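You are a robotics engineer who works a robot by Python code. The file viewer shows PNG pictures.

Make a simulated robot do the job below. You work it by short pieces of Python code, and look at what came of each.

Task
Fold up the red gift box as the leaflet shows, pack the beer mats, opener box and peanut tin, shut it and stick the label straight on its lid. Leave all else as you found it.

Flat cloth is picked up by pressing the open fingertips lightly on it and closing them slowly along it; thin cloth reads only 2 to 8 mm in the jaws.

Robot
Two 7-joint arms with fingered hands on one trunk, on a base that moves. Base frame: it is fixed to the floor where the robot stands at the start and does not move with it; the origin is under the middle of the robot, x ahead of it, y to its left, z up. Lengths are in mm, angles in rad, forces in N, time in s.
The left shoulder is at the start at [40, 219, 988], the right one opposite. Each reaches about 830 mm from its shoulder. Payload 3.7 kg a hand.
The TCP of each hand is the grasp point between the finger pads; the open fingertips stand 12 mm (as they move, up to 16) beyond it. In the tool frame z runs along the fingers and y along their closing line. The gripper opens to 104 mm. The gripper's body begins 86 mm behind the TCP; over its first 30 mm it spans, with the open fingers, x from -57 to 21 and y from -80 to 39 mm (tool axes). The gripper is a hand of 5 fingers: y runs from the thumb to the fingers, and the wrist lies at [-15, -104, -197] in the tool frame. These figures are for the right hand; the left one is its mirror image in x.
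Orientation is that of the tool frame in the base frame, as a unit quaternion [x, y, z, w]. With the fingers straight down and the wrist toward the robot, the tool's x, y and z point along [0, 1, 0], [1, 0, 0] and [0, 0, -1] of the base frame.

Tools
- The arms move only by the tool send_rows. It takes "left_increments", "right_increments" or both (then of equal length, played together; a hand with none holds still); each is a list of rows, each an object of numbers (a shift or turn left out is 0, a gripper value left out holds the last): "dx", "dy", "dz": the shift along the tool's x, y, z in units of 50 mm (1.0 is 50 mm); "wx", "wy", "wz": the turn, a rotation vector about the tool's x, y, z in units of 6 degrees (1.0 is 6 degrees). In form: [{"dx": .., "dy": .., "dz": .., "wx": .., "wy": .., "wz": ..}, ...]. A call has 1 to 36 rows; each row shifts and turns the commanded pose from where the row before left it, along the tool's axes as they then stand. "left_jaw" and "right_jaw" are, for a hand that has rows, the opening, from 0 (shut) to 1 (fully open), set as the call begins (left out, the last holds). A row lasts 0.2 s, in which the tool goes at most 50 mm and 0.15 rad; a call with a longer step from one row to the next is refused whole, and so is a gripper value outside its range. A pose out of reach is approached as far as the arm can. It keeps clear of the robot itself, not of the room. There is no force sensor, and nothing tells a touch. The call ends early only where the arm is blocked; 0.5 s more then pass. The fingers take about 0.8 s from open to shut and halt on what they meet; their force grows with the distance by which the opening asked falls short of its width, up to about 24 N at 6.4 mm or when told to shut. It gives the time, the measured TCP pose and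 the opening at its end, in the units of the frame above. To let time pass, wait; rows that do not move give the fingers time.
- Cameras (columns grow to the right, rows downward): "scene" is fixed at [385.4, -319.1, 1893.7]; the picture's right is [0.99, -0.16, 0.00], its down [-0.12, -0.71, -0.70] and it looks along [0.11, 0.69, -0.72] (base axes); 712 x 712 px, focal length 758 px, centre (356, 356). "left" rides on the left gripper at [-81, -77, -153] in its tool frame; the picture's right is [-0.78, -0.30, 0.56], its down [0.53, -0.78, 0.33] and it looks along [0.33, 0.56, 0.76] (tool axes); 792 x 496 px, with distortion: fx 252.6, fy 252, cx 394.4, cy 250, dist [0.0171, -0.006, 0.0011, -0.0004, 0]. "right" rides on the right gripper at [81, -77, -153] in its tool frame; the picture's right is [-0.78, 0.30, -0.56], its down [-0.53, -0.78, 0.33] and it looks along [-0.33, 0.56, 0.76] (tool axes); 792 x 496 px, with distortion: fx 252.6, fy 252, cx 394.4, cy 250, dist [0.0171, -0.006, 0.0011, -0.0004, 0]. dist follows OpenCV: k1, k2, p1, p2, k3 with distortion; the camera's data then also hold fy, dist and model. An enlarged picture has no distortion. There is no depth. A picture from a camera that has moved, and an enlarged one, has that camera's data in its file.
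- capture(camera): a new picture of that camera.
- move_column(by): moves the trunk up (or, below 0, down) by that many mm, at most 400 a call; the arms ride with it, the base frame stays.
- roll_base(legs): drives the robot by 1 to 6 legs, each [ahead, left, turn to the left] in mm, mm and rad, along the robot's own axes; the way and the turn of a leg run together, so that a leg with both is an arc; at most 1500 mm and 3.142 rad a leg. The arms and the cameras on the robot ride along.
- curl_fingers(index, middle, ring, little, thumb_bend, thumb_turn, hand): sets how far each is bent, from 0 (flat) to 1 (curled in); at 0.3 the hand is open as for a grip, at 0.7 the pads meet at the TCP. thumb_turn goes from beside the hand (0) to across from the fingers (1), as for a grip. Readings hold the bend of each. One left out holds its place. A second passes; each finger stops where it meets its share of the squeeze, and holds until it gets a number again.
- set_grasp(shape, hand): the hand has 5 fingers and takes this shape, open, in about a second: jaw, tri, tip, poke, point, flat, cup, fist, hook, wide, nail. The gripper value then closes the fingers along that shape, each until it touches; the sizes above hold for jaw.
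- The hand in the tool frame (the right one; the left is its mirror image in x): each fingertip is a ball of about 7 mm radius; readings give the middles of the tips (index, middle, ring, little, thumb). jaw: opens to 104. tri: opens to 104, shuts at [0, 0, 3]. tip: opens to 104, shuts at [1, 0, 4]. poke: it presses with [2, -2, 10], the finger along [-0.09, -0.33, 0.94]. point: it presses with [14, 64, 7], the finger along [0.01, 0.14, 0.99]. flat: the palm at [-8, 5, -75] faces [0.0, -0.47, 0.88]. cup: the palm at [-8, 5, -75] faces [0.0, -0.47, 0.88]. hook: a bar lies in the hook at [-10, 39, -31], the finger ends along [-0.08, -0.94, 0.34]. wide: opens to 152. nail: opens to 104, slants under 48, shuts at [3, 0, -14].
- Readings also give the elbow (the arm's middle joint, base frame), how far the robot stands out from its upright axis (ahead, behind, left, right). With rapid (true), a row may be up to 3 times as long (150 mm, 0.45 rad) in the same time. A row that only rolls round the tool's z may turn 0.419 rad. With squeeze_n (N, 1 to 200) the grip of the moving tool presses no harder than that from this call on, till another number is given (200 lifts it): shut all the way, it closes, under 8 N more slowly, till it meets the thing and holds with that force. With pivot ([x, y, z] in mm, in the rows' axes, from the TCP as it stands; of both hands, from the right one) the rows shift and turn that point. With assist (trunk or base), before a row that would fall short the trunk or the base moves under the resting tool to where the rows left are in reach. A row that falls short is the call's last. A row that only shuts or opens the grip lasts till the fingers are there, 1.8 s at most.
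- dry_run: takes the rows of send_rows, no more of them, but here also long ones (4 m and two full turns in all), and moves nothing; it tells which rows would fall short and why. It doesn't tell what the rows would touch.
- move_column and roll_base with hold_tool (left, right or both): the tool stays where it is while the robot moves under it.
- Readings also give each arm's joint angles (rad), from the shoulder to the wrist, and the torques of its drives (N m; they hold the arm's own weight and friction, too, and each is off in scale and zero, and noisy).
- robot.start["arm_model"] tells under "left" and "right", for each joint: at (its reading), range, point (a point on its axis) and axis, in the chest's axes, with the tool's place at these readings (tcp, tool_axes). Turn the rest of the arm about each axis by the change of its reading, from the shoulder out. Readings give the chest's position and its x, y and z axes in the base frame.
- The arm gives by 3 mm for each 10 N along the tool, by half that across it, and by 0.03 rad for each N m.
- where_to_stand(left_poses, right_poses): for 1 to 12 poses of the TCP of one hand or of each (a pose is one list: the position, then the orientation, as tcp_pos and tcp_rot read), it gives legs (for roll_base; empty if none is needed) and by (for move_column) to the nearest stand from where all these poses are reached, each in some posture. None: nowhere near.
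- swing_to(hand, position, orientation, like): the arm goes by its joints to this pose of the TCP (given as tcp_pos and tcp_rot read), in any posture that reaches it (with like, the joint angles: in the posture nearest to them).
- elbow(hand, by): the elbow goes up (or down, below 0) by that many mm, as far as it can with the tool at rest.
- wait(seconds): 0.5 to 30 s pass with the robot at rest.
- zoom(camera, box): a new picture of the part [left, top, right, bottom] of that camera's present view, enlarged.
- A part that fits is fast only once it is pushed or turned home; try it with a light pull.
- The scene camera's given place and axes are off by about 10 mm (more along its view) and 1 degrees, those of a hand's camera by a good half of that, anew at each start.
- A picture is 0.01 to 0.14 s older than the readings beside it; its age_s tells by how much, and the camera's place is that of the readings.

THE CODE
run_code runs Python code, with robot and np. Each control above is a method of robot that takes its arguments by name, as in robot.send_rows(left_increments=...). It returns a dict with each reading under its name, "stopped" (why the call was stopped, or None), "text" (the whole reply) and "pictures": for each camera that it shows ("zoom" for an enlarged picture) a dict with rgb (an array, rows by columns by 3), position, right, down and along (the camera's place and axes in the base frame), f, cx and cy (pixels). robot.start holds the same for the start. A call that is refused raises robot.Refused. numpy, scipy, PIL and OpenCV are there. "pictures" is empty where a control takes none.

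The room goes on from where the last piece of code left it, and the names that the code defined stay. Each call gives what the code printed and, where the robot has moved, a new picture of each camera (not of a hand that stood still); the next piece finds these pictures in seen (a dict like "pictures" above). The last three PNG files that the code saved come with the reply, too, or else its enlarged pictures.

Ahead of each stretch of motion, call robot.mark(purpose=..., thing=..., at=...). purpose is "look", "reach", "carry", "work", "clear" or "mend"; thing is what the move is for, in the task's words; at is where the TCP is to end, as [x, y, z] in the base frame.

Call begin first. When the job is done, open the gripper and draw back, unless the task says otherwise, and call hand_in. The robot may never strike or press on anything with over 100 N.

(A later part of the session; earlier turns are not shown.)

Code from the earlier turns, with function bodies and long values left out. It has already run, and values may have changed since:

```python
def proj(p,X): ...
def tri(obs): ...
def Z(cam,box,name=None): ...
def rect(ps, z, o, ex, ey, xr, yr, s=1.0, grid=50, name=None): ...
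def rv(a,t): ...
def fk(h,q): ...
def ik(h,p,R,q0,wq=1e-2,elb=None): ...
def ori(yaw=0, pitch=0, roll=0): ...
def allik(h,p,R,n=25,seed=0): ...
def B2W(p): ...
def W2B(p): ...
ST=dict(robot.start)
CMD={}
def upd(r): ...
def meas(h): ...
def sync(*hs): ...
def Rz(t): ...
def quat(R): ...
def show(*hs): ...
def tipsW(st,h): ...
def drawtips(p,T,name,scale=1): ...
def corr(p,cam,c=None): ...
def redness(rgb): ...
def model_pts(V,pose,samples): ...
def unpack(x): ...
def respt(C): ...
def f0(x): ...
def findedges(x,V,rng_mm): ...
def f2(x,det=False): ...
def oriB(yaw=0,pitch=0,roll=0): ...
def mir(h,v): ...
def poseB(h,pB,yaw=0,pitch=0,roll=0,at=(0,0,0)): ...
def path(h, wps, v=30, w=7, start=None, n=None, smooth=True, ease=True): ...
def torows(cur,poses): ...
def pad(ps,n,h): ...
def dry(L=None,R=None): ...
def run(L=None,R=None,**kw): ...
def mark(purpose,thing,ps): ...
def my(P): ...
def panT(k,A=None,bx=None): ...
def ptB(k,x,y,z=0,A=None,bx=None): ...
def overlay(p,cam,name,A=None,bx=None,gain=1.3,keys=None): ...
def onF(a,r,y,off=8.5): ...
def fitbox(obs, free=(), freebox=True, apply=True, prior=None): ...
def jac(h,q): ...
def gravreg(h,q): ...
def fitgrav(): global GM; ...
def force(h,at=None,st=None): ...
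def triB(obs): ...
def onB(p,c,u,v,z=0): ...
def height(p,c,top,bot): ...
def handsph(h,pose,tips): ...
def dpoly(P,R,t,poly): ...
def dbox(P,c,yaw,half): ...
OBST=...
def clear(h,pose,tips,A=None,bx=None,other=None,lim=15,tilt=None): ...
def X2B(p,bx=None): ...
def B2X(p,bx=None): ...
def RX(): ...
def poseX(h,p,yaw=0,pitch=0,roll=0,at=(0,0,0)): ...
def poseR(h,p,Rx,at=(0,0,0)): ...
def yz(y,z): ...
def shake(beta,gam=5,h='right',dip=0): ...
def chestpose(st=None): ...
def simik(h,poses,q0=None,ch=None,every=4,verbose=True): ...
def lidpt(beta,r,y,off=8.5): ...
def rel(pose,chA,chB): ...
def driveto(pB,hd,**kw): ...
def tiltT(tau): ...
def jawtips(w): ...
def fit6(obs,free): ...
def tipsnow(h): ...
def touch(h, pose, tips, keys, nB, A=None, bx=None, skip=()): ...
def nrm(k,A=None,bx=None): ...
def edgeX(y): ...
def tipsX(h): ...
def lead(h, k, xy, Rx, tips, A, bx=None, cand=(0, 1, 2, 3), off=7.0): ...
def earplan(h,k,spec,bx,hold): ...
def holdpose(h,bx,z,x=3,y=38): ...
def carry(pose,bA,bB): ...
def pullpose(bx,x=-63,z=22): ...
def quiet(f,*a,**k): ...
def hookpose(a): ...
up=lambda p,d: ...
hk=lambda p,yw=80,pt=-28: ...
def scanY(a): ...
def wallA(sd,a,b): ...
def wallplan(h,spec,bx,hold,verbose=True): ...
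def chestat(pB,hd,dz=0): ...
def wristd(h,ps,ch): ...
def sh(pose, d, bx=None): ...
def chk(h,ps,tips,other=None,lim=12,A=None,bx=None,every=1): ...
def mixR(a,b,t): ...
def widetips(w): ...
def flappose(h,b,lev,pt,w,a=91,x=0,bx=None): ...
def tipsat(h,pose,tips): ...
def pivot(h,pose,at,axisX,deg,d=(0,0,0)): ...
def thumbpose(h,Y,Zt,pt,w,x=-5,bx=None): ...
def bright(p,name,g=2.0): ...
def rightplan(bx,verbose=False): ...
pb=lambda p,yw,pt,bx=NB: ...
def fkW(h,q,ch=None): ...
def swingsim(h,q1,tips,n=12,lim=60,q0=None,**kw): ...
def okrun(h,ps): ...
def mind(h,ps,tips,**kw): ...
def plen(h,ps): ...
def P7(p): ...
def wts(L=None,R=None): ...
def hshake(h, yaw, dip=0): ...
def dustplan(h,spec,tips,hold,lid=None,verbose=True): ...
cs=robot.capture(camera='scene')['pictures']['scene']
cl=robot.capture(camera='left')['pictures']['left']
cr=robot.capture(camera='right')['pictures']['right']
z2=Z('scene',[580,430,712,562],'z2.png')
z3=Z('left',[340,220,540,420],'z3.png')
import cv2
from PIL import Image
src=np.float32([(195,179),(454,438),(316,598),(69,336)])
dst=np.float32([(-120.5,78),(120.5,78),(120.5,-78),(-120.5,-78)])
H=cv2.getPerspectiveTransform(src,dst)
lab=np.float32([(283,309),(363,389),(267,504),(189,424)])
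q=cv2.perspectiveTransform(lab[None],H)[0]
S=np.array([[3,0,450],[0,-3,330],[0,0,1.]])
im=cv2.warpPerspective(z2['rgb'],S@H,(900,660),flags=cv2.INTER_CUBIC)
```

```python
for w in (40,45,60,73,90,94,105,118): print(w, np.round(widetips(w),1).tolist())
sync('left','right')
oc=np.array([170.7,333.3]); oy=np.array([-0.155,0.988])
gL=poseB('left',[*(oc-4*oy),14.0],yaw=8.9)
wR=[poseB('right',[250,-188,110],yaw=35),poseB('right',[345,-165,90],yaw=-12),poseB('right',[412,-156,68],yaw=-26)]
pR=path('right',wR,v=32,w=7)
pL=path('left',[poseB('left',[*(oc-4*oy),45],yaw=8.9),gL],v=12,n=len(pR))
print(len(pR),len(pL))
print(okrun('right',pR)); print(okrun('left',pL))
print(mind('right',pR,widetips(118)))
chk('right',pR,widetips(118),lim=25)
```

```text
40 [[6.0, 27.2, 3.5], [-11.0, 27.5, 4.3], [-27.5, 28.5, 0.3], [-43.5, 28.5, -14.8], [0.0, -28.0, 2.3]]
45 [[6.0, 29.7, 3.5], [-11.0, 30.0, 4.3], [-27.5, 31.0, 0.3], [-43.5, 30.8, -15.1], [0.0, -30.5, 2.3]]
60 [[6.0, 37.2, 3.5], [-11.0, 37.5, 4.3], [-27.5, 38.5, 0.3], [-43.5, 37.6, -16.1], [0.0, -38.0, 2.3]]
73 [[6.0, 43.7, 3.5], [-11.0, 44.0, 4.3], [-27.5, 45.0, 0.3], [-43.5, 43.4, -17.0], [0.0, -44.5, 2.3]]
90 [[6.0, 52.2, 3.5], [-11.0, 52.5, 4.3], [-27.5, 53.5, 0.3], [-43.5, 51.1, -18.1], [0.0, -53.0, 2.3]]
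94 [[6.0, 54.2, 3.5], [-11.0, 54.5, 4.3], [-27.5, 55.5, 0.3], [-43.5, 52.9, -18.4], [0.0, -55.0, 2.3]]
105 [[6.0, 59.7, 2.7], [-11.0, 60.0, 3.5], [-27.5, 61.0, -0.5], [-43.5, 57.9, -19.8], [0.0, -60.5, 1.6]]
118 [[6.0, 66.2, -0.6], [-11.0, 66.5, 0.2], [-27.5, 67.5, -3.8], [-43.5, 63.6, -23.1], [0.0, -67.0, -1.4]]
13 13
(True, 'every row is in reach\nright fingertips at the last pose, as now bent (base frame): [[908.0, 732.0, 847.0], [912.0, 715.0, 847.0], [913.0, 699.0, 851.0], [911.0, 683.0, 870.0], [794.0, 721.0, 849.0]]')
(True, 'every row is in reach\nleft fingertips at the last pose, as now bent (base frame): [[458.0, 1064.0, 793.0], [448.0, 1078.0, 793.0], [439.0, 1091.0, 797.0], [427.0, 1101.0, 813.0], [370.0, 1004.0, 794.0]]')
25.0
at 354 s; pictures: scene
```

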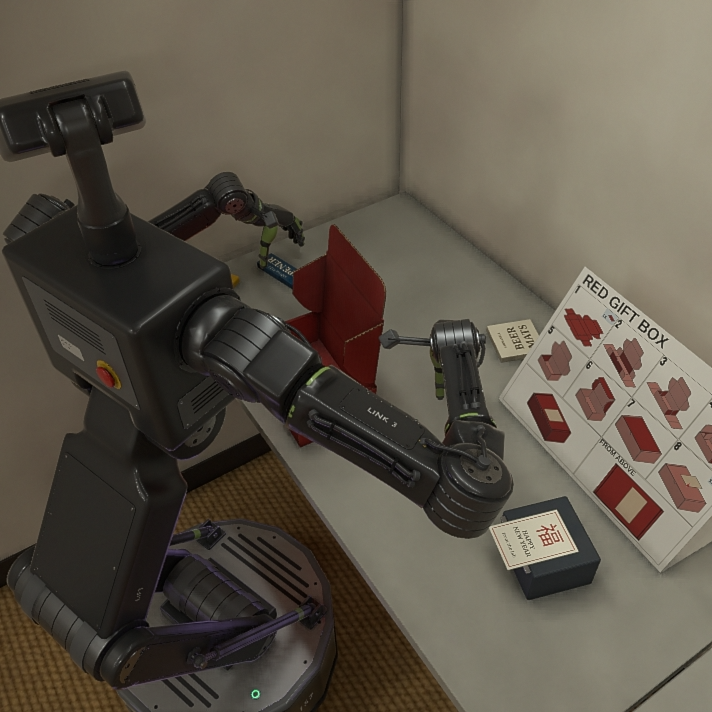

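```python
mark('reach','beer mats and opener box',pR)
r=run(pL,pR,left_jaw=0.47,right_jaw=0.78)
print(r['stopped']); show()
```

```text
None
left tcpB [172.7 327.9  16.1] err [ 1.4 -1.4  2.1] rot err [-0.3 -0.  -0. ] w 72.6 bend [0.43, 0.43, 0.42, 0.45, 0.42, 0.99]
   q [0.421, 0.499, -0.466, 1.658, 0.394, -1.206, 0.394] elbowB [-217.5  380.5  158.7] tq [11.85, 3.13, 4.83, 4.92, -0.28, 0.87, 0.12]
   tipsB [[215.3, 328.4, 12.2], [213.3, 345.9, 12.1], [211.9, 361.5, 15.4], [206.9, 375.3, 27.8], [129.1, 321.7, 12.3]]
right tcpB [ 410.  -157.9   67.8] err [-2.  -1.9 -0.2] rot err [-0.1 -0.4 -0.1] w 115.6 bend [0.26, 0.26, 0.25, 0.22, 0.06, 0.97]
   q [0.901, 0.428, -0.695, 1.108, 0.218, -1.375, 1.063] elbowB [  55.1 -275.7  238.2] tq [18.1, 3.59, 4.01, 5.14, -0.55, 0.45, -0.14]
   tipsB [[469.3, -180.0, 67.4], [465.2, -196.6, 67.9], [457.7, -211.2, 72.0], [447.8, -223.9, 90.4], [349.7, -127.9, 69.7]]
t 357.7 base [162.3, 511.0, 0.741] chest [165.8, 512.4, 1193.4]
at 358 s; pictures: scene, right, left
```

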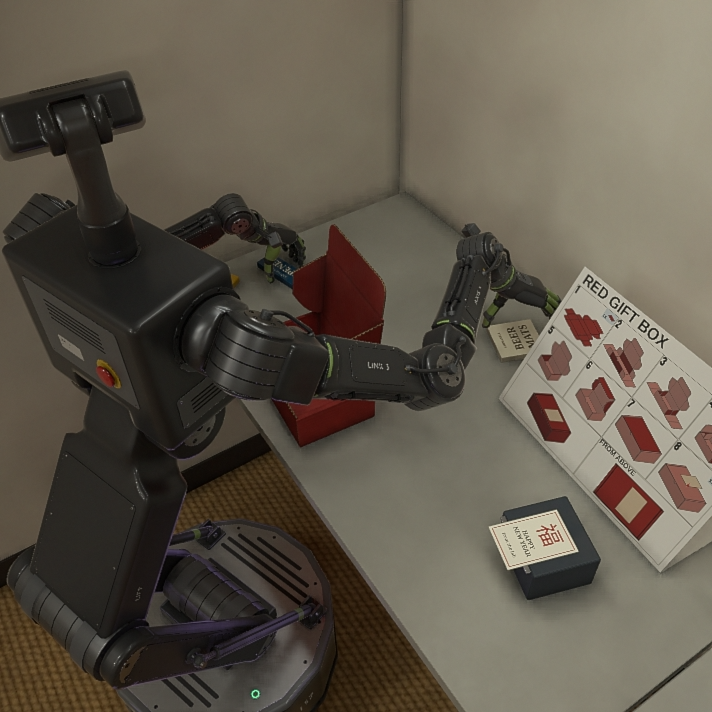

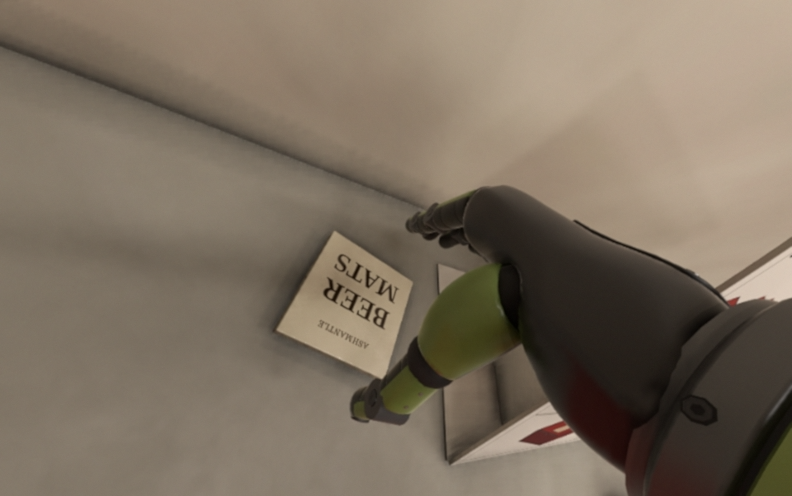

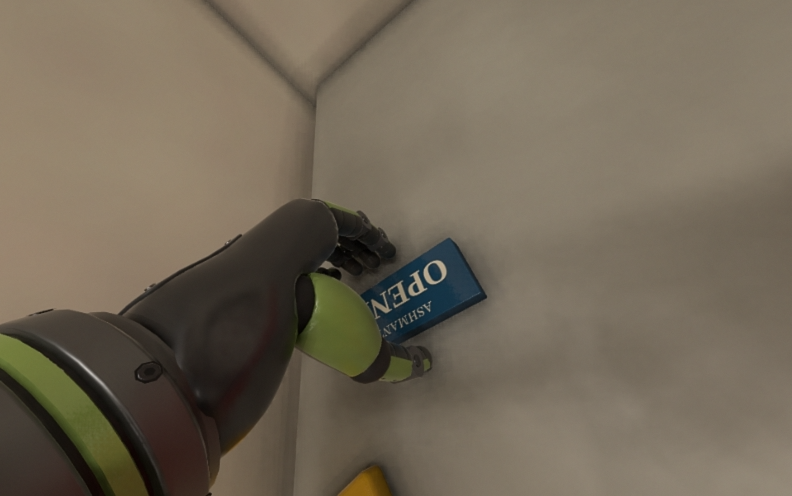

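```python
z=Z('right',[260,210,480,400],'z1.png')
p=seen['right']
pts=[onB(p,'right',u,v,14) for u,v in [(335,231),(413,282),(383,378),(277,329)]]
print(np.round(pts,1), np.mean(pts,0))
for i in range(4):
    d=pts[(i+1)%4]-pts[i]; print(np.linalg.norm(d).round(1), np.degrees(np.arctan2(d[1],d[0])).round(1))
print('leaflet', onB(p,'right',438,264,0), onB(p,'right',451,465,0))
p=seen['left']
print([onB(p,'left',u,v,z).round(1) for u,v,z in [(450,238,15),(487,297,0)]])
```

```text
[[ 477.2 -133.9   14. ]
 [ 436.1 -217.4   14. ]
 [ 353.7 -174.6   14. ]
 [ 394.3  -92.3   14. ]] [ 415.3 -154.6   14. ]
93.1 -116.2
92.9 152.6
91.8 63.7
92.7 -26.6
leaflet [ 466.2 -272.     0. ] [ 274.9 -248.4    0. ]
[array([202. , 275.4,  15. ]), array([159.1, 269. ,   0. ])]
at 358 s; pictures: z1.png
```

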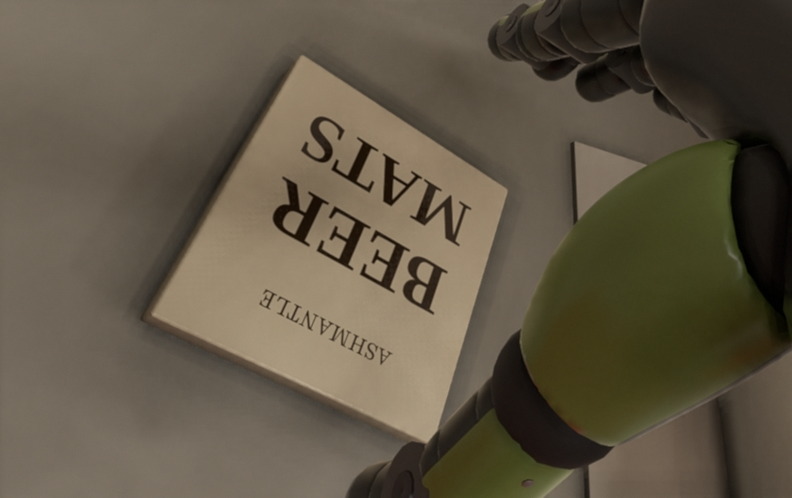

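```python
sync('left','right')
gR=poseB('right',[417.1,-151.0,13.3],yaw=-26.6)
pR=path('right',[poseB('right',[417.1,-151.0,45],yaw=-26.6),gR],v=16)
pL=path('left',[poseB('left',[171.5,329.0,13.4],yaw=8.9)],v=5,n=len(pR))
print(len(pR),okrun('right',pR)[0])
mark('reach','beer mats and opener box',pR)
r=run(pL,pR); print(r['stopped']); show()
```

```text
5 True
None
left tcpB [171.9 330.7  12.4] err [ 0.4  1.7 -1. ] rot err [0.3 0.1 0.1] w 72.6 bend [0.43, 0.43, 0.42, 0.45, 0.42, 0.99]
   q [0.419, 0.499, -0.469, 1.655, 0.386, -1.203, 0.393] elbowB [-220.   380.3  157.1] tq [11.1, 3.98, 5.03, 4.99, -0.2, 0.77, 0.1]
   tipsB [[214.5, 331.3, 8.4], [212.5, 348.8, 8.4], [211.0, 364.4, 11.9], [206.0, 378.1, 24.5], [128.4, 324.5, 8.7]]
right tcpB [ 417.2 -149.9   14.2] err [0.1 1.1 0.9] rot err [0.1 0.1 0. ] w 115.6 bend [0.26, 0.26, 0.25, 0.22, 0.06, 0.97]
   q [0.888, 0.347, -0.71, 0.908, 0.171, -1.218, 1.091] elbowB [  52.7 -249.7  232.6] tq [17.79, 3.47, 2.84, 5.65, -0.59, 0.28, -0.16]
   tipsB [[476.3, -172.5, 13.1], [472.0, -189.2, 13.6], [464.4, -203.7, 17.7], [454.7, -216.4, 36.2], [357.2, -119.5, 16.8]]
t 359.3 base [162.3, 511.0, 0.741] chest [165.8, 512.6, 1193.4]
at 359 s; pictures: scene, right
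```

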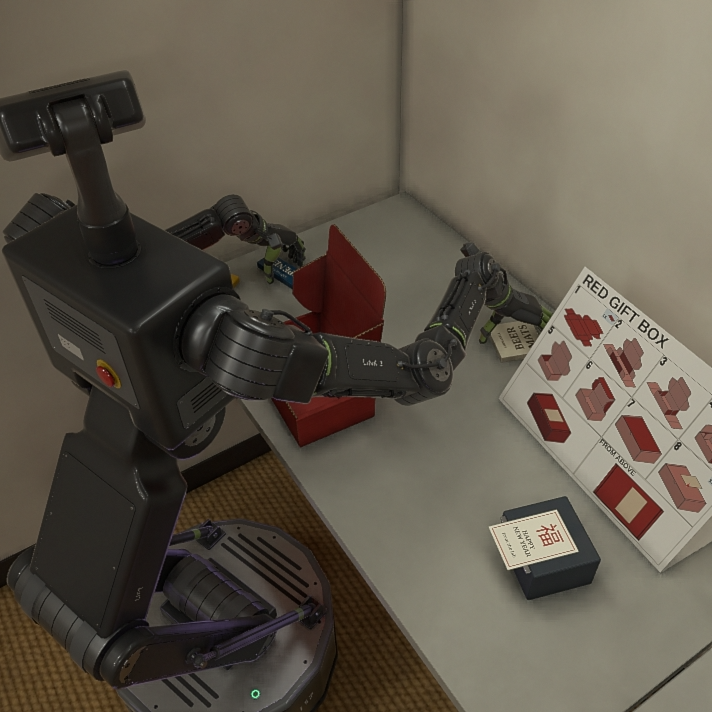

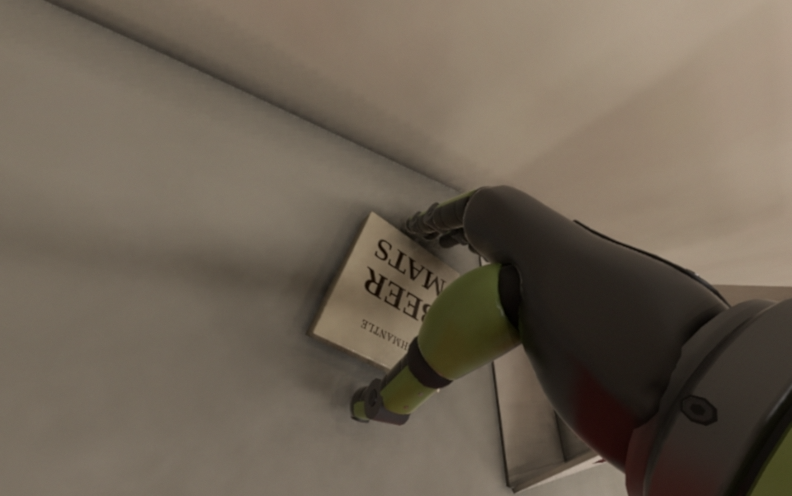

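```python
a=CMD['right']
pR=path('right',[sh(a,(0,0,-1.8))],v=2,n=2)
pL=[CMD['left']]*len(pR)
mark('reach','beer mats and opener box',pR)
r=run(pL,pR,left_jaw=0.0,right_jaw=0.0,squeeze_n=12); print(r['stopped']); show()
```

```text
None
left tcpB [171.9 330.9  12.3] err [ 0.4  1.9 -1.1] rot err [0.3 0.1 0.1] w 38.2 bend [0.56, 0.56, 0.57, 0.61, 0.55, 1.0]
   q [0.419, 0.499, -0.469, 1.655, 0.386, -1.203, 0.393] elbowB [-220.   380.3  157.1] tq [11.51, 3.39, 5.07, 5.2, -0.14, 0.78, 0.1]
   tipsB [[196.7, 329.2, 8.0], [195.7, 346.0, 8.9], [192.0, 362.3, 12.1], [186.5, 376.0, 25.6], [141.9, 325.3, 8.7]]
right tcpB [ 417.2 -148.8   14. ] err [0.1 2.2 2.5] rot err [ 0.3 -0.   0.2] w 93.3 bend [0.33, 0.36, 0.37, 0.39, 0.34, 0.98]
   q [0.888, 0.347, -0.709, 0.902, 0.171, -1.215, 1.089] elbowB [  52.1 -251.1  231.7] tq [15.88, 2.6, 2.69, 4.78, -0.23, 0.22, -0.17]
   tipsB [[466.7, -166.3, 8.6], [457.5, -181.8, 9.9], [450.2, -196.7, 13.7], [442.4, -209.3, 28.8], [369.3, -123.6, 11.3]]
t 361.6 base [162.3, 511.0, 0.741] chest [165.5, 512.5, 1193.4]
at 362 s; pictures: scene, right, left
```

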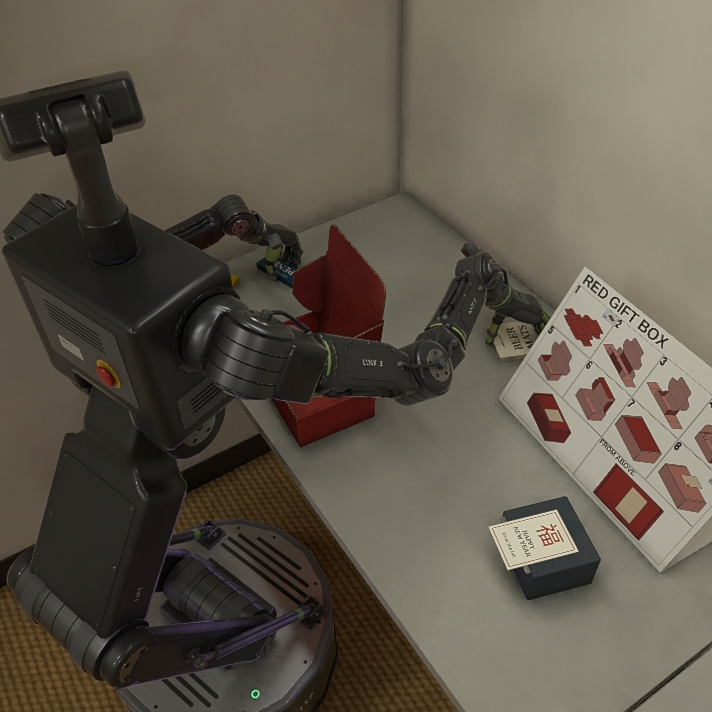

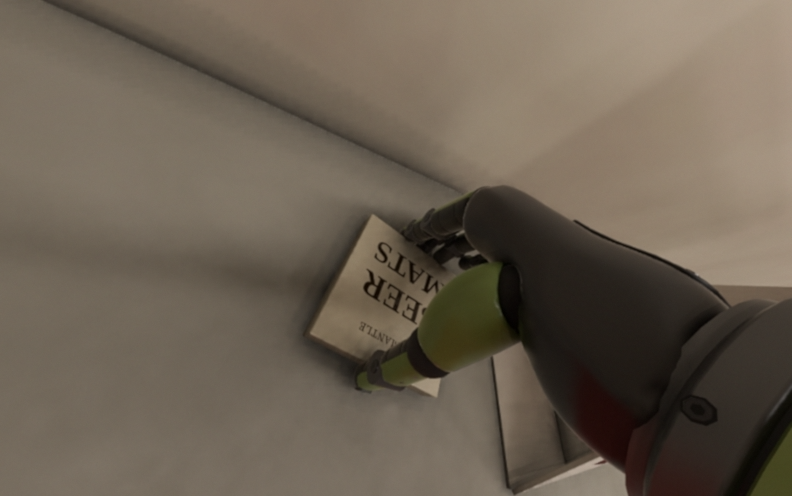

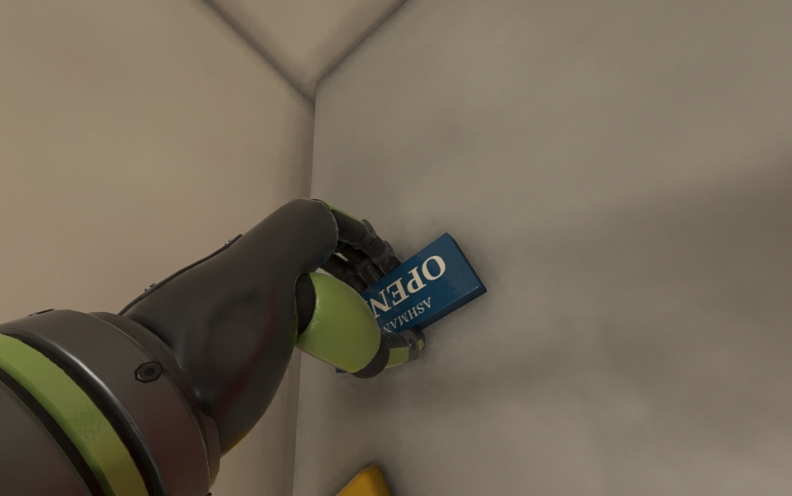

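```python
sync('left','right')
pR=path('right',[(*poseB('right',[416,-149,45],yaw=-26.6),14),poseB('right',[370,-170,100],yaw=-20),poseB('right',[290,-205,118],yaw=-8)],v=26)
pL=path('left',[(*poseB('left',[171.5,329,45],yaw=8.9),14),poseB('left',[150,305,100],yaw=4),poseB('left',[110,275,120],yaw=-2)],v=22,n=len(pR))
print(len(pR),okrun('right',pR)[0],okrun('left',pL)[0])
print(mind('right',pR[3:],widetips(93)),mind('left',pL[3:],widetips(40)))
d=np.array([-131,-32,0.])
def shB(pose,d):
    return (pose[0]+B2W(np.array(d,float))-B2W(np.zeros(3)),pose[1])
for h,pp,w in (('right',pR,93),('left',pL,40)):
    ps=[shB(pp[-1],d*t) for t in np.linspace(0,1,8)]
    print(h,mind(h,ps,widetips(w)), W2B(ps[-1][0]))
print(chestpose())
```

```text
10 True True
-3.0 31.0
right -4.0 [ 159. -237.  118.]
left 99 [-21. 243. 120.]
(array([ 165.5,  512.5, 1193.4]), array([[ 0.7, -0.7,  0. ],
       [ 0.7,  0.7,  0. ],
       [-0. , -0. ,  1. ]]))
at 362 s; pictures: scene
```

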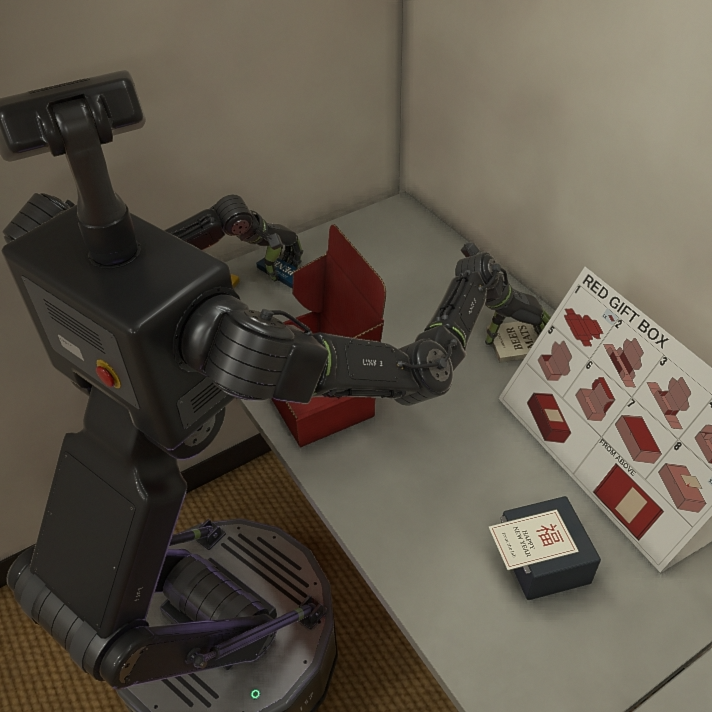

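```python
chk('right',pR,widetips(93),lim=20)
ps=[shB(pR[-1],d*t) for t in np.linspace(0,1,8)]
print('drive'); chk('right',ps,widetips(93),lim=20)
print(OBST.keys())
```

```text
right 0 table/tip1:8 mats/thumb:-2
   right 1 mats/tip1:9
   right 6 leaflet/f3:11
   right 7 leaflet/f3:1
   right 8 leaflet/tip3:-3
   right 9 leaflet/tip2:3
drive
   right 0 leaflet/tip2:3
   right 1 leaflet/tip2:12
   right 5 tuck/cam:5
   right 6 tuck/cam:-4
   right 7 tuck/cam:-0
dict_keys(['table', 'disp', 'opener', 'nuts', 'mats'])
at 362 s; pictures: none, as the robot has not moved
```

```python
pR=path('right',[(*poseB('right',[416,-149,45],yaw=-26.6),14),poseB('right',[385,-155,105],yaw=-18)],v=24)
pL=path('left',[(*poseB('left',[171.5,329,45],yaw=8.9),14),poseB('left',[150,305,100],yaw=4),poseB('left',[125,285,120],yaw=0)],v=26)
n=max(len(pR),len(pL))
pR=path('right',[(*poseB('right',[416,-149,45],yaw=-26.6),14),poseB('right',[385,-155,105],yaw=-18)],v=24,n=n)
pL=path('left',[(*poseB('left',[171.5,329,45],yaw=8.9),14),poseB('left',[150,305,100],yaw=4),poseB('left',[125,285,120],yaw=0)],v=26,n=n)
print(len(pR),len(pL),okrun('right',pR)[0],okrun('left',pL)[0])
print(mind('right',pR[3:],widetips(93)),mind('left',pL[3:],widetips(40)))
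ps=[shB(pR[-1],d*t) for t in np.linspace(0,1,8)]
print('drive',mind('right',ps,widetips(93)))
if mind('right',pR[3:],widetips(93))>12:
    mark('carry','beer mats and opener box',pR)
    r=run(pL,pR); print(r['stopped']); show()
```

```text
8 8 True True
25.0 36.0
drive 13.0
None
left tcpB [125.6 283.8 119.1] err [ 0.6 -1.2 -0.9] rot err [-0.2 -0.1  0.1] w 38.2 bend [0.56, 0.56, 0.57, 0.61, 0.55, 1.0]
   q [0.464, 0.574, -0.431, 2.037, 0.55, -1.52, 0.398] elbowB [-218.9  399.5  177.5] tq [11.22, 3.04, 5.39, 4.06, -0.16, 0.75, 0.1]
   tipsB [[149.8, 278.2, 114.9], [151.4, 295.0, 115.6], [150.3, 311.7, 118.7], [146.9, 326.3, 132.0], [94.3, 284.0, 115.6]]
right tcpB [ 384.8 -155.6  102.9] err [-0.2 -0.6 -2.1] rot err [-0.1  0.5 -0.1] w 91.9 bend [0.35, 0.36, 0.37, 0.39, 0.34, 0.98]
   q [0.871, 0.525, -0.679, 1.335, 0.326, -1.459, 0.956] elbowB [  47.5 -307.4  239.8] tq [17.78, 3.6, 4.11, 4.61, -0.63, 0.43, -0.04]
   tipsB [[436.1, -165.8, 98.1], [429.5, -182.4, 98.6], [424.5, -198.2, 102.5], [418.7, -211.7, 117.7], [333.8, -137.6, 100.5]]
t 363.8 base [162.3, 511.0, 0.741] chest [166.0, 512.5, 1193.8]
at 364 s; pictures: scene, right, left
```

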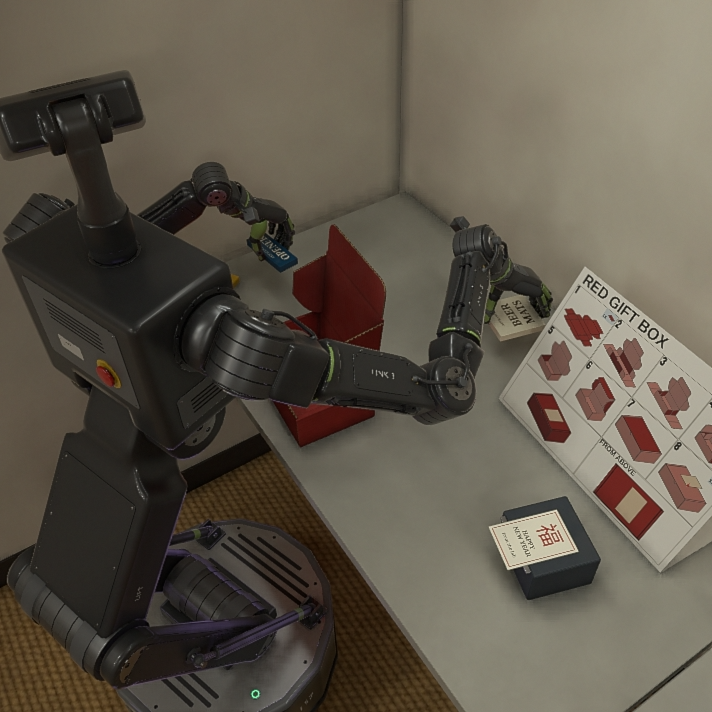

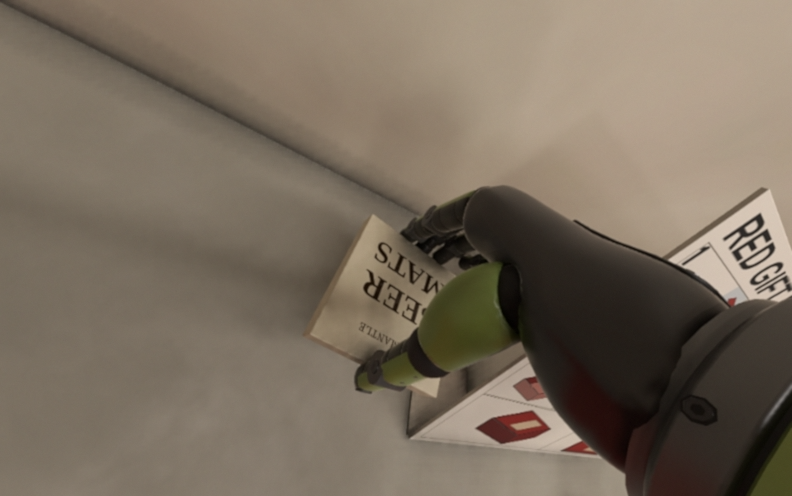

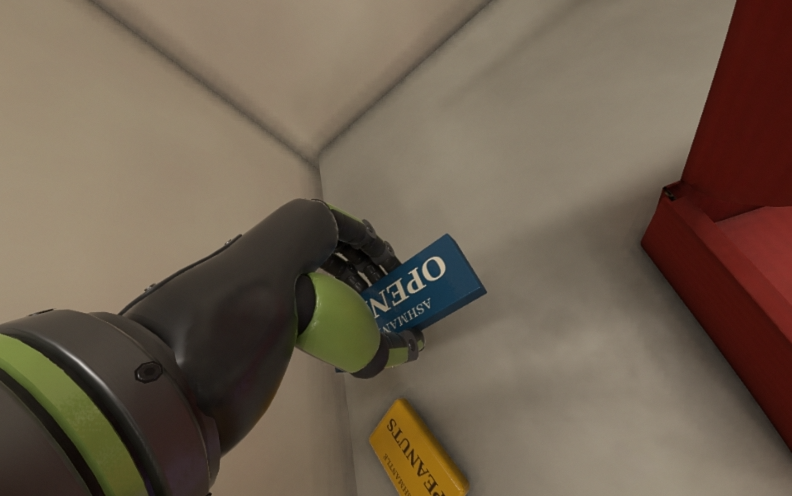

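```python
sync('left','right')
for d in ([-131,-32,0.],[-131,-50,0.],[-140,-55,0]):
    d=np.array(d)
    ps=[shB(CMD['right'],d*t) for t in np.linspace(0,1,6)]
    print(d); chk('right',ps,widetips(93),lim=30)
# forearm and upper arm against tuck/lid corners
el=W2B(np.array(ST['right_elbow'])) if 'right_elbow' in ST else None
print([k for k in ST.keys()])
```

```text
[-131.  -32.    0.]
   right 1 leaflet/f3:29
   right 2 leaflet/f3:19
   right 3 leaflet/tip3:11
   right 4 leaflet/tip2:19
   right 5 tuck/wrist:30 leaflet/tip2:29
[-131.  -50.    0.]
   right 1 leaflet/f3:26
   right 2 leaflet/f3:12
   right 3 leaflet/tip3:0
   right 4 leaflet/tip2:6
   right 5 leaflet/tip1:23
[-140  -55    0]
   right 1 leaflet/f3:24
   right 2 leaflet/f3:9
   right 3 leaflet/tip3:0
   right 4 leaflet/tip2:9
   right 5 leaflet/tip1:29
['stopped', 'text', 'time', 'left_tcp_pos', 'left_tcp_rot', 'left_width', 'left_shape', 'left_bend', 'left_fingertips', 'left_joint angles', 'left_joint torques', 'left_elbow', 'right_tcp_pos', 'right_tcp_rot', 'right_width', 'right_shape', 'right_bend', 'right_fingertips', 'right_joint angles', 'right_joint torques', 'right_elbow', 'trunk travel left (down, up)', 'robot x, y, heading', 'stands out', 'chest position', 'chest axes', 'pictures', 'arm_model', 'taken', "left joints allow a turn about the tool's z of", "right joints allow a turn about the tool's z of", 'stopped in row 6 (left hand)']
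at 364 s; pictures: none, as the robot has not moved
```

```python
d=np.array([-133,-24,0.])
ps=[shB(CMD['right'],d*t) for t in np.linspace(0,1,9)]
chk('right',ps,widetips(93),lim=25)
b=ST['robot x, y, heading']; print(b)
pB=W2B(np.array([b[0],b[1],780.]))[:2]+d[:2]
print(pB)
robot.mark(purpose='carry',thing='beer mats and opener box',at=[float(x) for x in ps[-1][0]])
r=driveto(pB,b[2]); 
sync('left','right'); show()
```

```text
right 3 leaflet/f3:23
   right 4 leaflet/f3:18
   right 5 leaflet/tip3:16
   right 6 leaflet/tip3:20
   right 8 tuck/wrist:23
[162.3, 511.0, 0.741]
[-431.6  -37.7]
base at B [-432.5  -37.9] 13.91558620030694
left tcpB [ -7.2 260.1 119. ] err [0. 0. 0.] rot err [0. 0. 0.] w 38.2 bend [0.56, 0.56, 0.56, 0.61, 0.55, 1.0]
   q [0.464, 0.574, -0.431, 2.035, 0.55, -1.52, 0.398] elbowB [-351.6  375.5  175.4] tq [11.36, 2.99, 5.18, 3.96, -0.17, 0.9, 0.06]
   tipsB [[17.0, 254.6, 114.8], [18.7, 271.4, 115.5], [17.6, 288.1, 118.6], [14.2, 302.6, 131.9], [-37.9, 260.4, 115.0]]
right tcpB [ 251.4 -180.3  102. ] err [0. 0. 0.] rot err [0. 0. 0.] w 93.0 bend [0.34, 0.36, 0.37, 0.39, 0.35, 0.98]
   q [0.871, 0.525, -0.679, 1.333, 0.326, -1.459, 0.958] elbowB [ -86.6 -331.2  245.2] tq [18.07, 3.43, 4.82, 4.55, -0.54, 0.58, -0.23]
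   tipsB [[303.3, -191.5, 96.6], [296.1, -207.1, 97.7], [291.6, -222.1, 100.8], [285.2, -236.4, 116.8], [199.0, -164.2, 99.5]]
t 365.7 base [56.2, 425.8, 0.741] chest [59.8, 427.9, 1192.2]
at 366 s; pictures: scene, right, left
```

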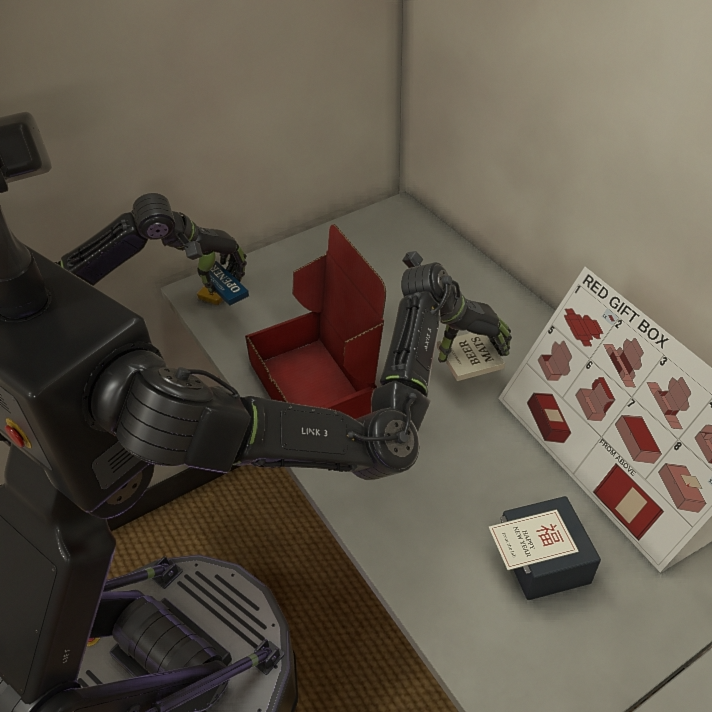

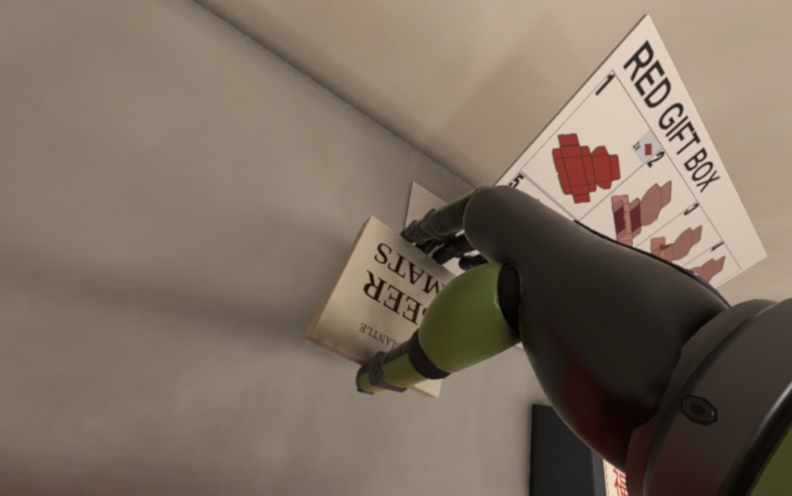

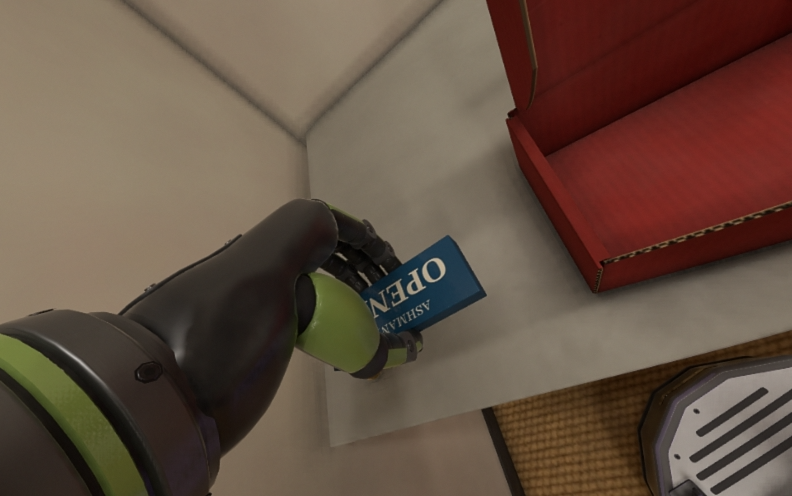

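```python
overlay(seen['left'],'left','o1.png'); overlay(seen['scene'],'scene','o2.png')
wR=[poseB('right',[190,-228,118],yaw=-4),poseB('right',[90,-242,124],yaw=5),poseB('right',[0,-215,126],yaw=0),poseX('right',[-48,-120,126]),poseX('right',[-25,-50,122]),poseX('right',[-4,-39,104])]
pR=path('right',wR,v=30)
print(len(pR),okrun('right',pR)[0]); chk('right',pR,widetips(93),lim=22)
print(wristd('right',pR,chestpose()))
simik('right',pR,every=2)
```

```text
18 False
   right 2 tuck/cam:1
   right 3 tuck/cam:4
   right 12 dR/f0:20
   right 13 dR/f0:6
   right 14 dR/f1:-0
   right 15 dR/f3:-3
   right 16 dR/f3:8
   right 17 F/thumb:20 lid/f1:18 dR/f3:11
[490.4 463.3 437.3 411.  382.7 354.3 326.1 295.  266.1 245.1 229.3 221.  223.8 237.3 261.3 291.7 316.  329.7]
   0 [0.83, 0.58, -0.66, 1.42, 0.36, -1.46, 0.93] e0.0 elb [ -91. -350.  238.] wr [ 138. -178.  304.]
   2 [0.69, 0.79, -0.59, 1.69, 0.53, -1.41, 0.81] e0.0 elb [-128. -415.  242.] wr [  90. -232.  315.]
   4 [0.54, 0.95, -0.53, 1.93, 0.62, -1.39, 0.83] e0.0 elb [-165. -460.  253.] wr [  34. -255.  319.]
   6 [0.37, 1.1, -0.48, 2.16, 0.66, -1.36, 0.92] e0.0 elb [-199. -496.  275.] wr [ -24. -264.  322.]
   8 [0.28, 1.12, -0.48, 2.38, 0.56, -1.49, 1.12] e0.0 elb [-212. -502.  274.] wr [ -86. -242.  323.]
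   10 [1.61, 1.15, -2.03, 2.48, 0.61, -1.42, 1.81] e6.4 elb [-125. -481.  406.] wr [-120. -200.  323.]
   12 [1.82, 0.69, -2.25, 2.48, 0.77, -1.53, 2.32] e9.2 elb [ -46. -365.  459.] wr [-149. -127.  323.]
   14 [1.76, 0.48, -2.13, 2.39, 0.88, -1.61, 2.43] e0.0 elb [ -26. -301.  452.] wr [-156.  -72.  323.]
   16 [1.73, 0.4, -2.1, 2.18, 0.91, -1.53, 2.34] e0.0 elb [ -21. -275.  446.] wr [-118.  -32.  313.]
   17 [1.71, 0.4, -2.12, 2.13, 0.88, -1.5, 2.31] e0.0 elb [ -20. -274.  440.] wr [-106.  -30.  301.]
at 366 s; pictures: scene, o1.png, o2.png
```

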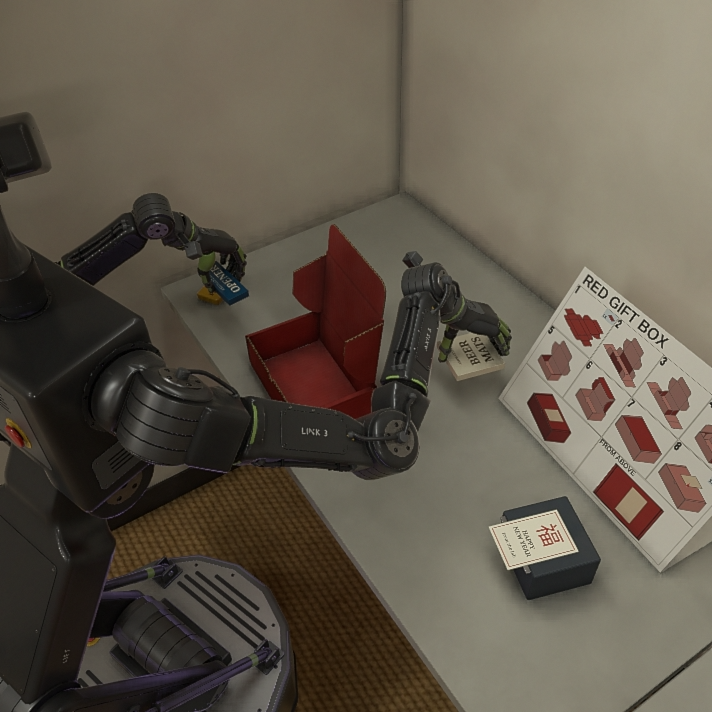

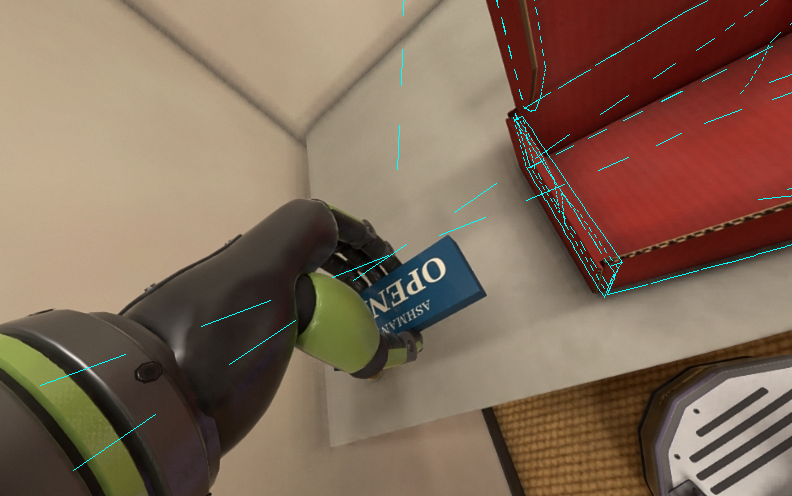

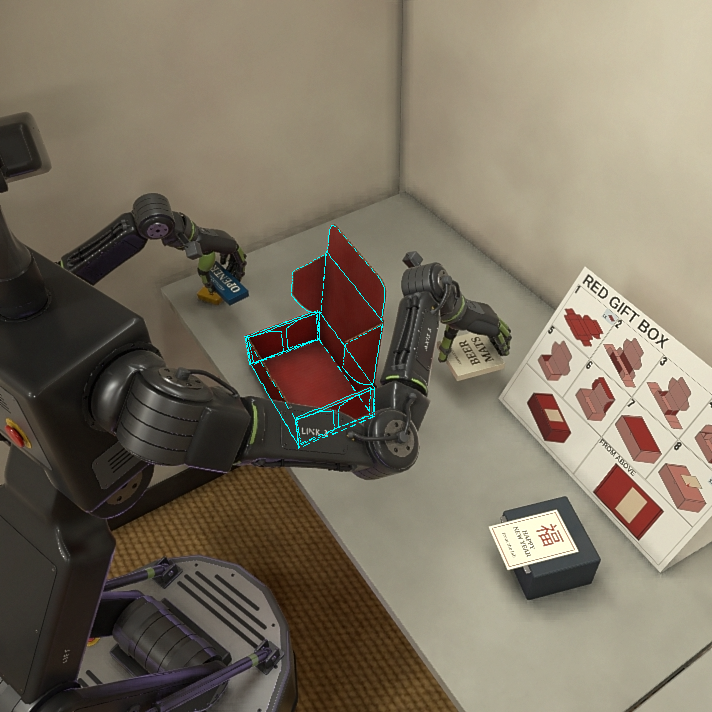

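```python
cl=robot.capture(camera='left')['pictures']['left']
overlay(cl,'left','o1.png',keys=['base','F','B','sL','pL','dL'])
print(ST['trunk travel left (down, up)'])
ch=chestpose()
print(np.abs(cl['position']-seen['left']['position']).max() if isinstance(cl['position'],np.ndarray) else (cl['position'],seen['left']['position']))
print(robot.start['arm_model']['right'].keys() if isinstance(robot.start['arm_model']['right'],dict) else robot.start['arm_model']['right'])
for j in robot.start['arm_model']['right']['joints']: print(j)
```

```text
[-430.0, 42.0]
0.0
dict_keys(['at', 'range', 'point', 'axis', 'slides', 'tcp', 'tool_axes'])
Traceback (most recent call last):
  File "code192", line 7, in <module>
    for j in robot.start['arm_model']['right']['joints']: print(j)
             ~~~~~~~~~~~~~~~~~~~~~~~~~~~~~~~~~^^^^^^^^^^
KeyError: 'joints'
at 366 s; pictures: o1.png
```

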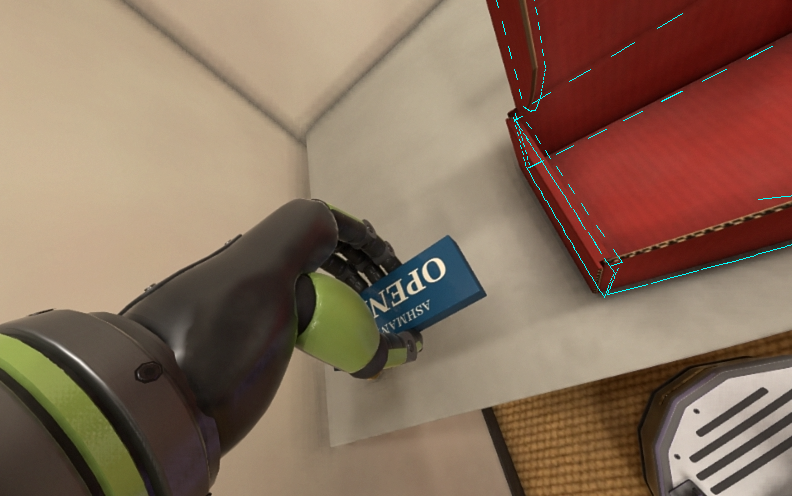

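```python
zl=Z('left',[470,60,792,320],'z1.png')
overlay(zl,'left','o1.png',keys=['base','F','B','sL','pL','dL'])
zs=Z('scene',[230,290,390,450],'z2.png')
overlay(zs,'scene','o2.png',keys=['base','F','B','sL','pL','sR','pR','lid'],gain=1.8)
print(robot.start['arm_model']['right']['range'])
```

```text
[[-1.15192, 2.96706], [-0.40143, 2.56563], [-2.56563, 2.56563], [0.03491, 2.51327], [-2.86234, 2.86234], [-2.00713, 2.00713], [-3.00197, 3.00197]]
at 366 s; pictures: o1.png, z2.png, o2.png
```

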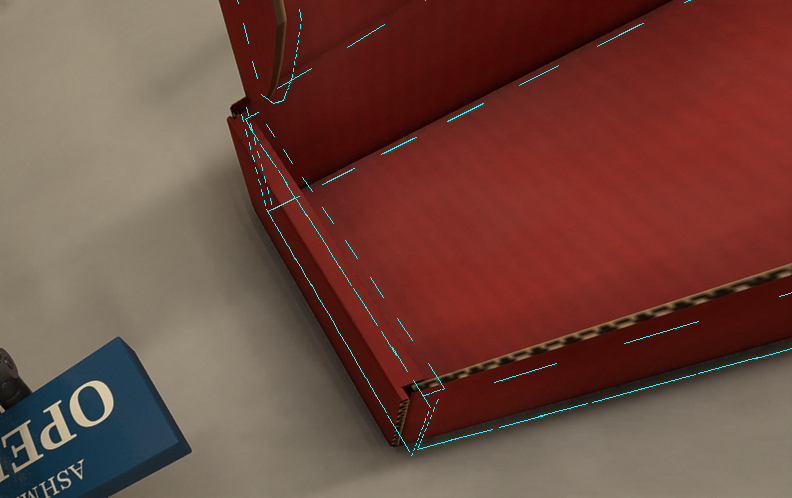

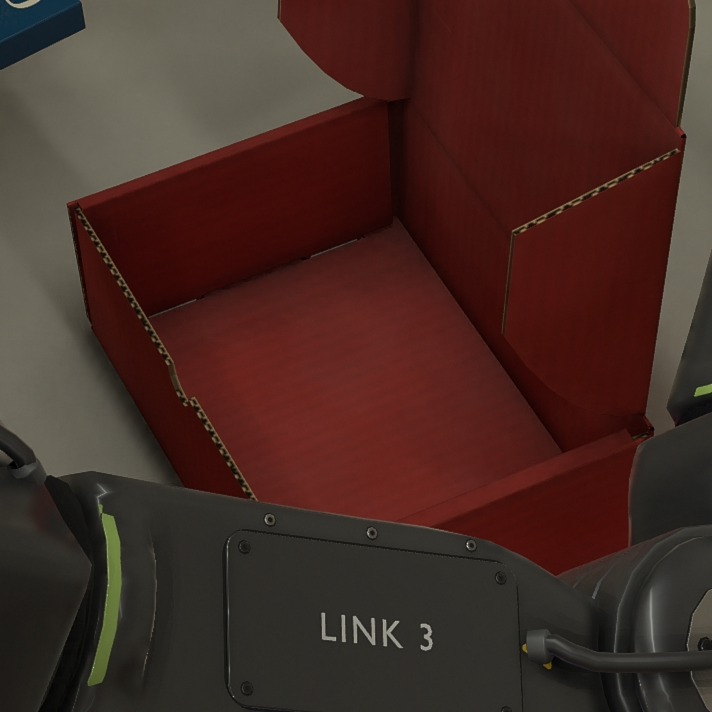

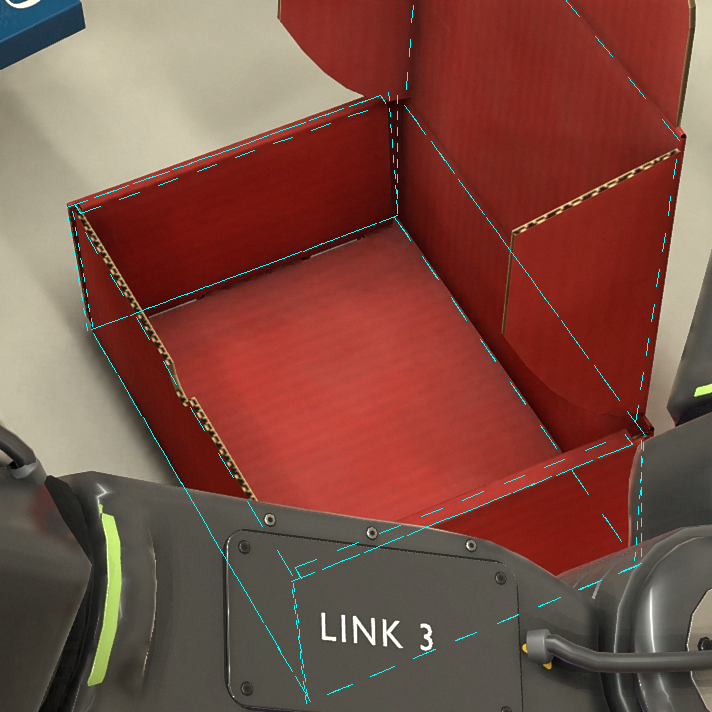

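```python
from PIL import ImageDraw
def tipov(p,cam,name,hs=('left','right'),gain=1.8,extra=()):
    pc=corr(p,cam)
    im=Image.fromarray(np.clip(p['rgb']*gain,0,255).astype(np.uint8)); dr=ImageDraw.Draw(im)
    for h in hs:
        for t in ST[h+'_fingertips']:
            t=np.array(t,float); uv=np.ravel(proj(pc,t)); 
            dist=np.dot(t-np.array(pc['position']),np.array(pc['along'])); rr=7*p['f']/dist
            dr.ellipse([uv[0]-rr,uv[1]-rr,uv[0]+rr,uv[1]+rr],outline=(0,255,255))
    for t in extra:
        uv=np.ravel(proj(pc,np.array(t,float))); dr.ellipse([uv[0]-3,uv[1]-3,uv[0]+3,uv[1]+3],outline=(255,255,0))
    im.save(name)
zs1=Z('scene',[160,215,280,335],'z1.png'); tipov(zs1,'scene','o1.png')
zs2=Z('scene',[410,280,530,400],'z1.png'); tipov(zs2,'scene','o2.png')
print(onB(cl,'left',330,446,0), onB(seen['scene'],'scene',160,289,0))
print(onB(cl,'left',303,141,0), onB(seen['scene'],'scene',400,191,0))
```

```text
[-69.1 467.1   0. ] [-77.4 461.3   0. ]
[569.2 425.6   0. ] [586.9 419.4   0. ]
at 366 s; pictures: o1.png, z1.png, o2.png
```

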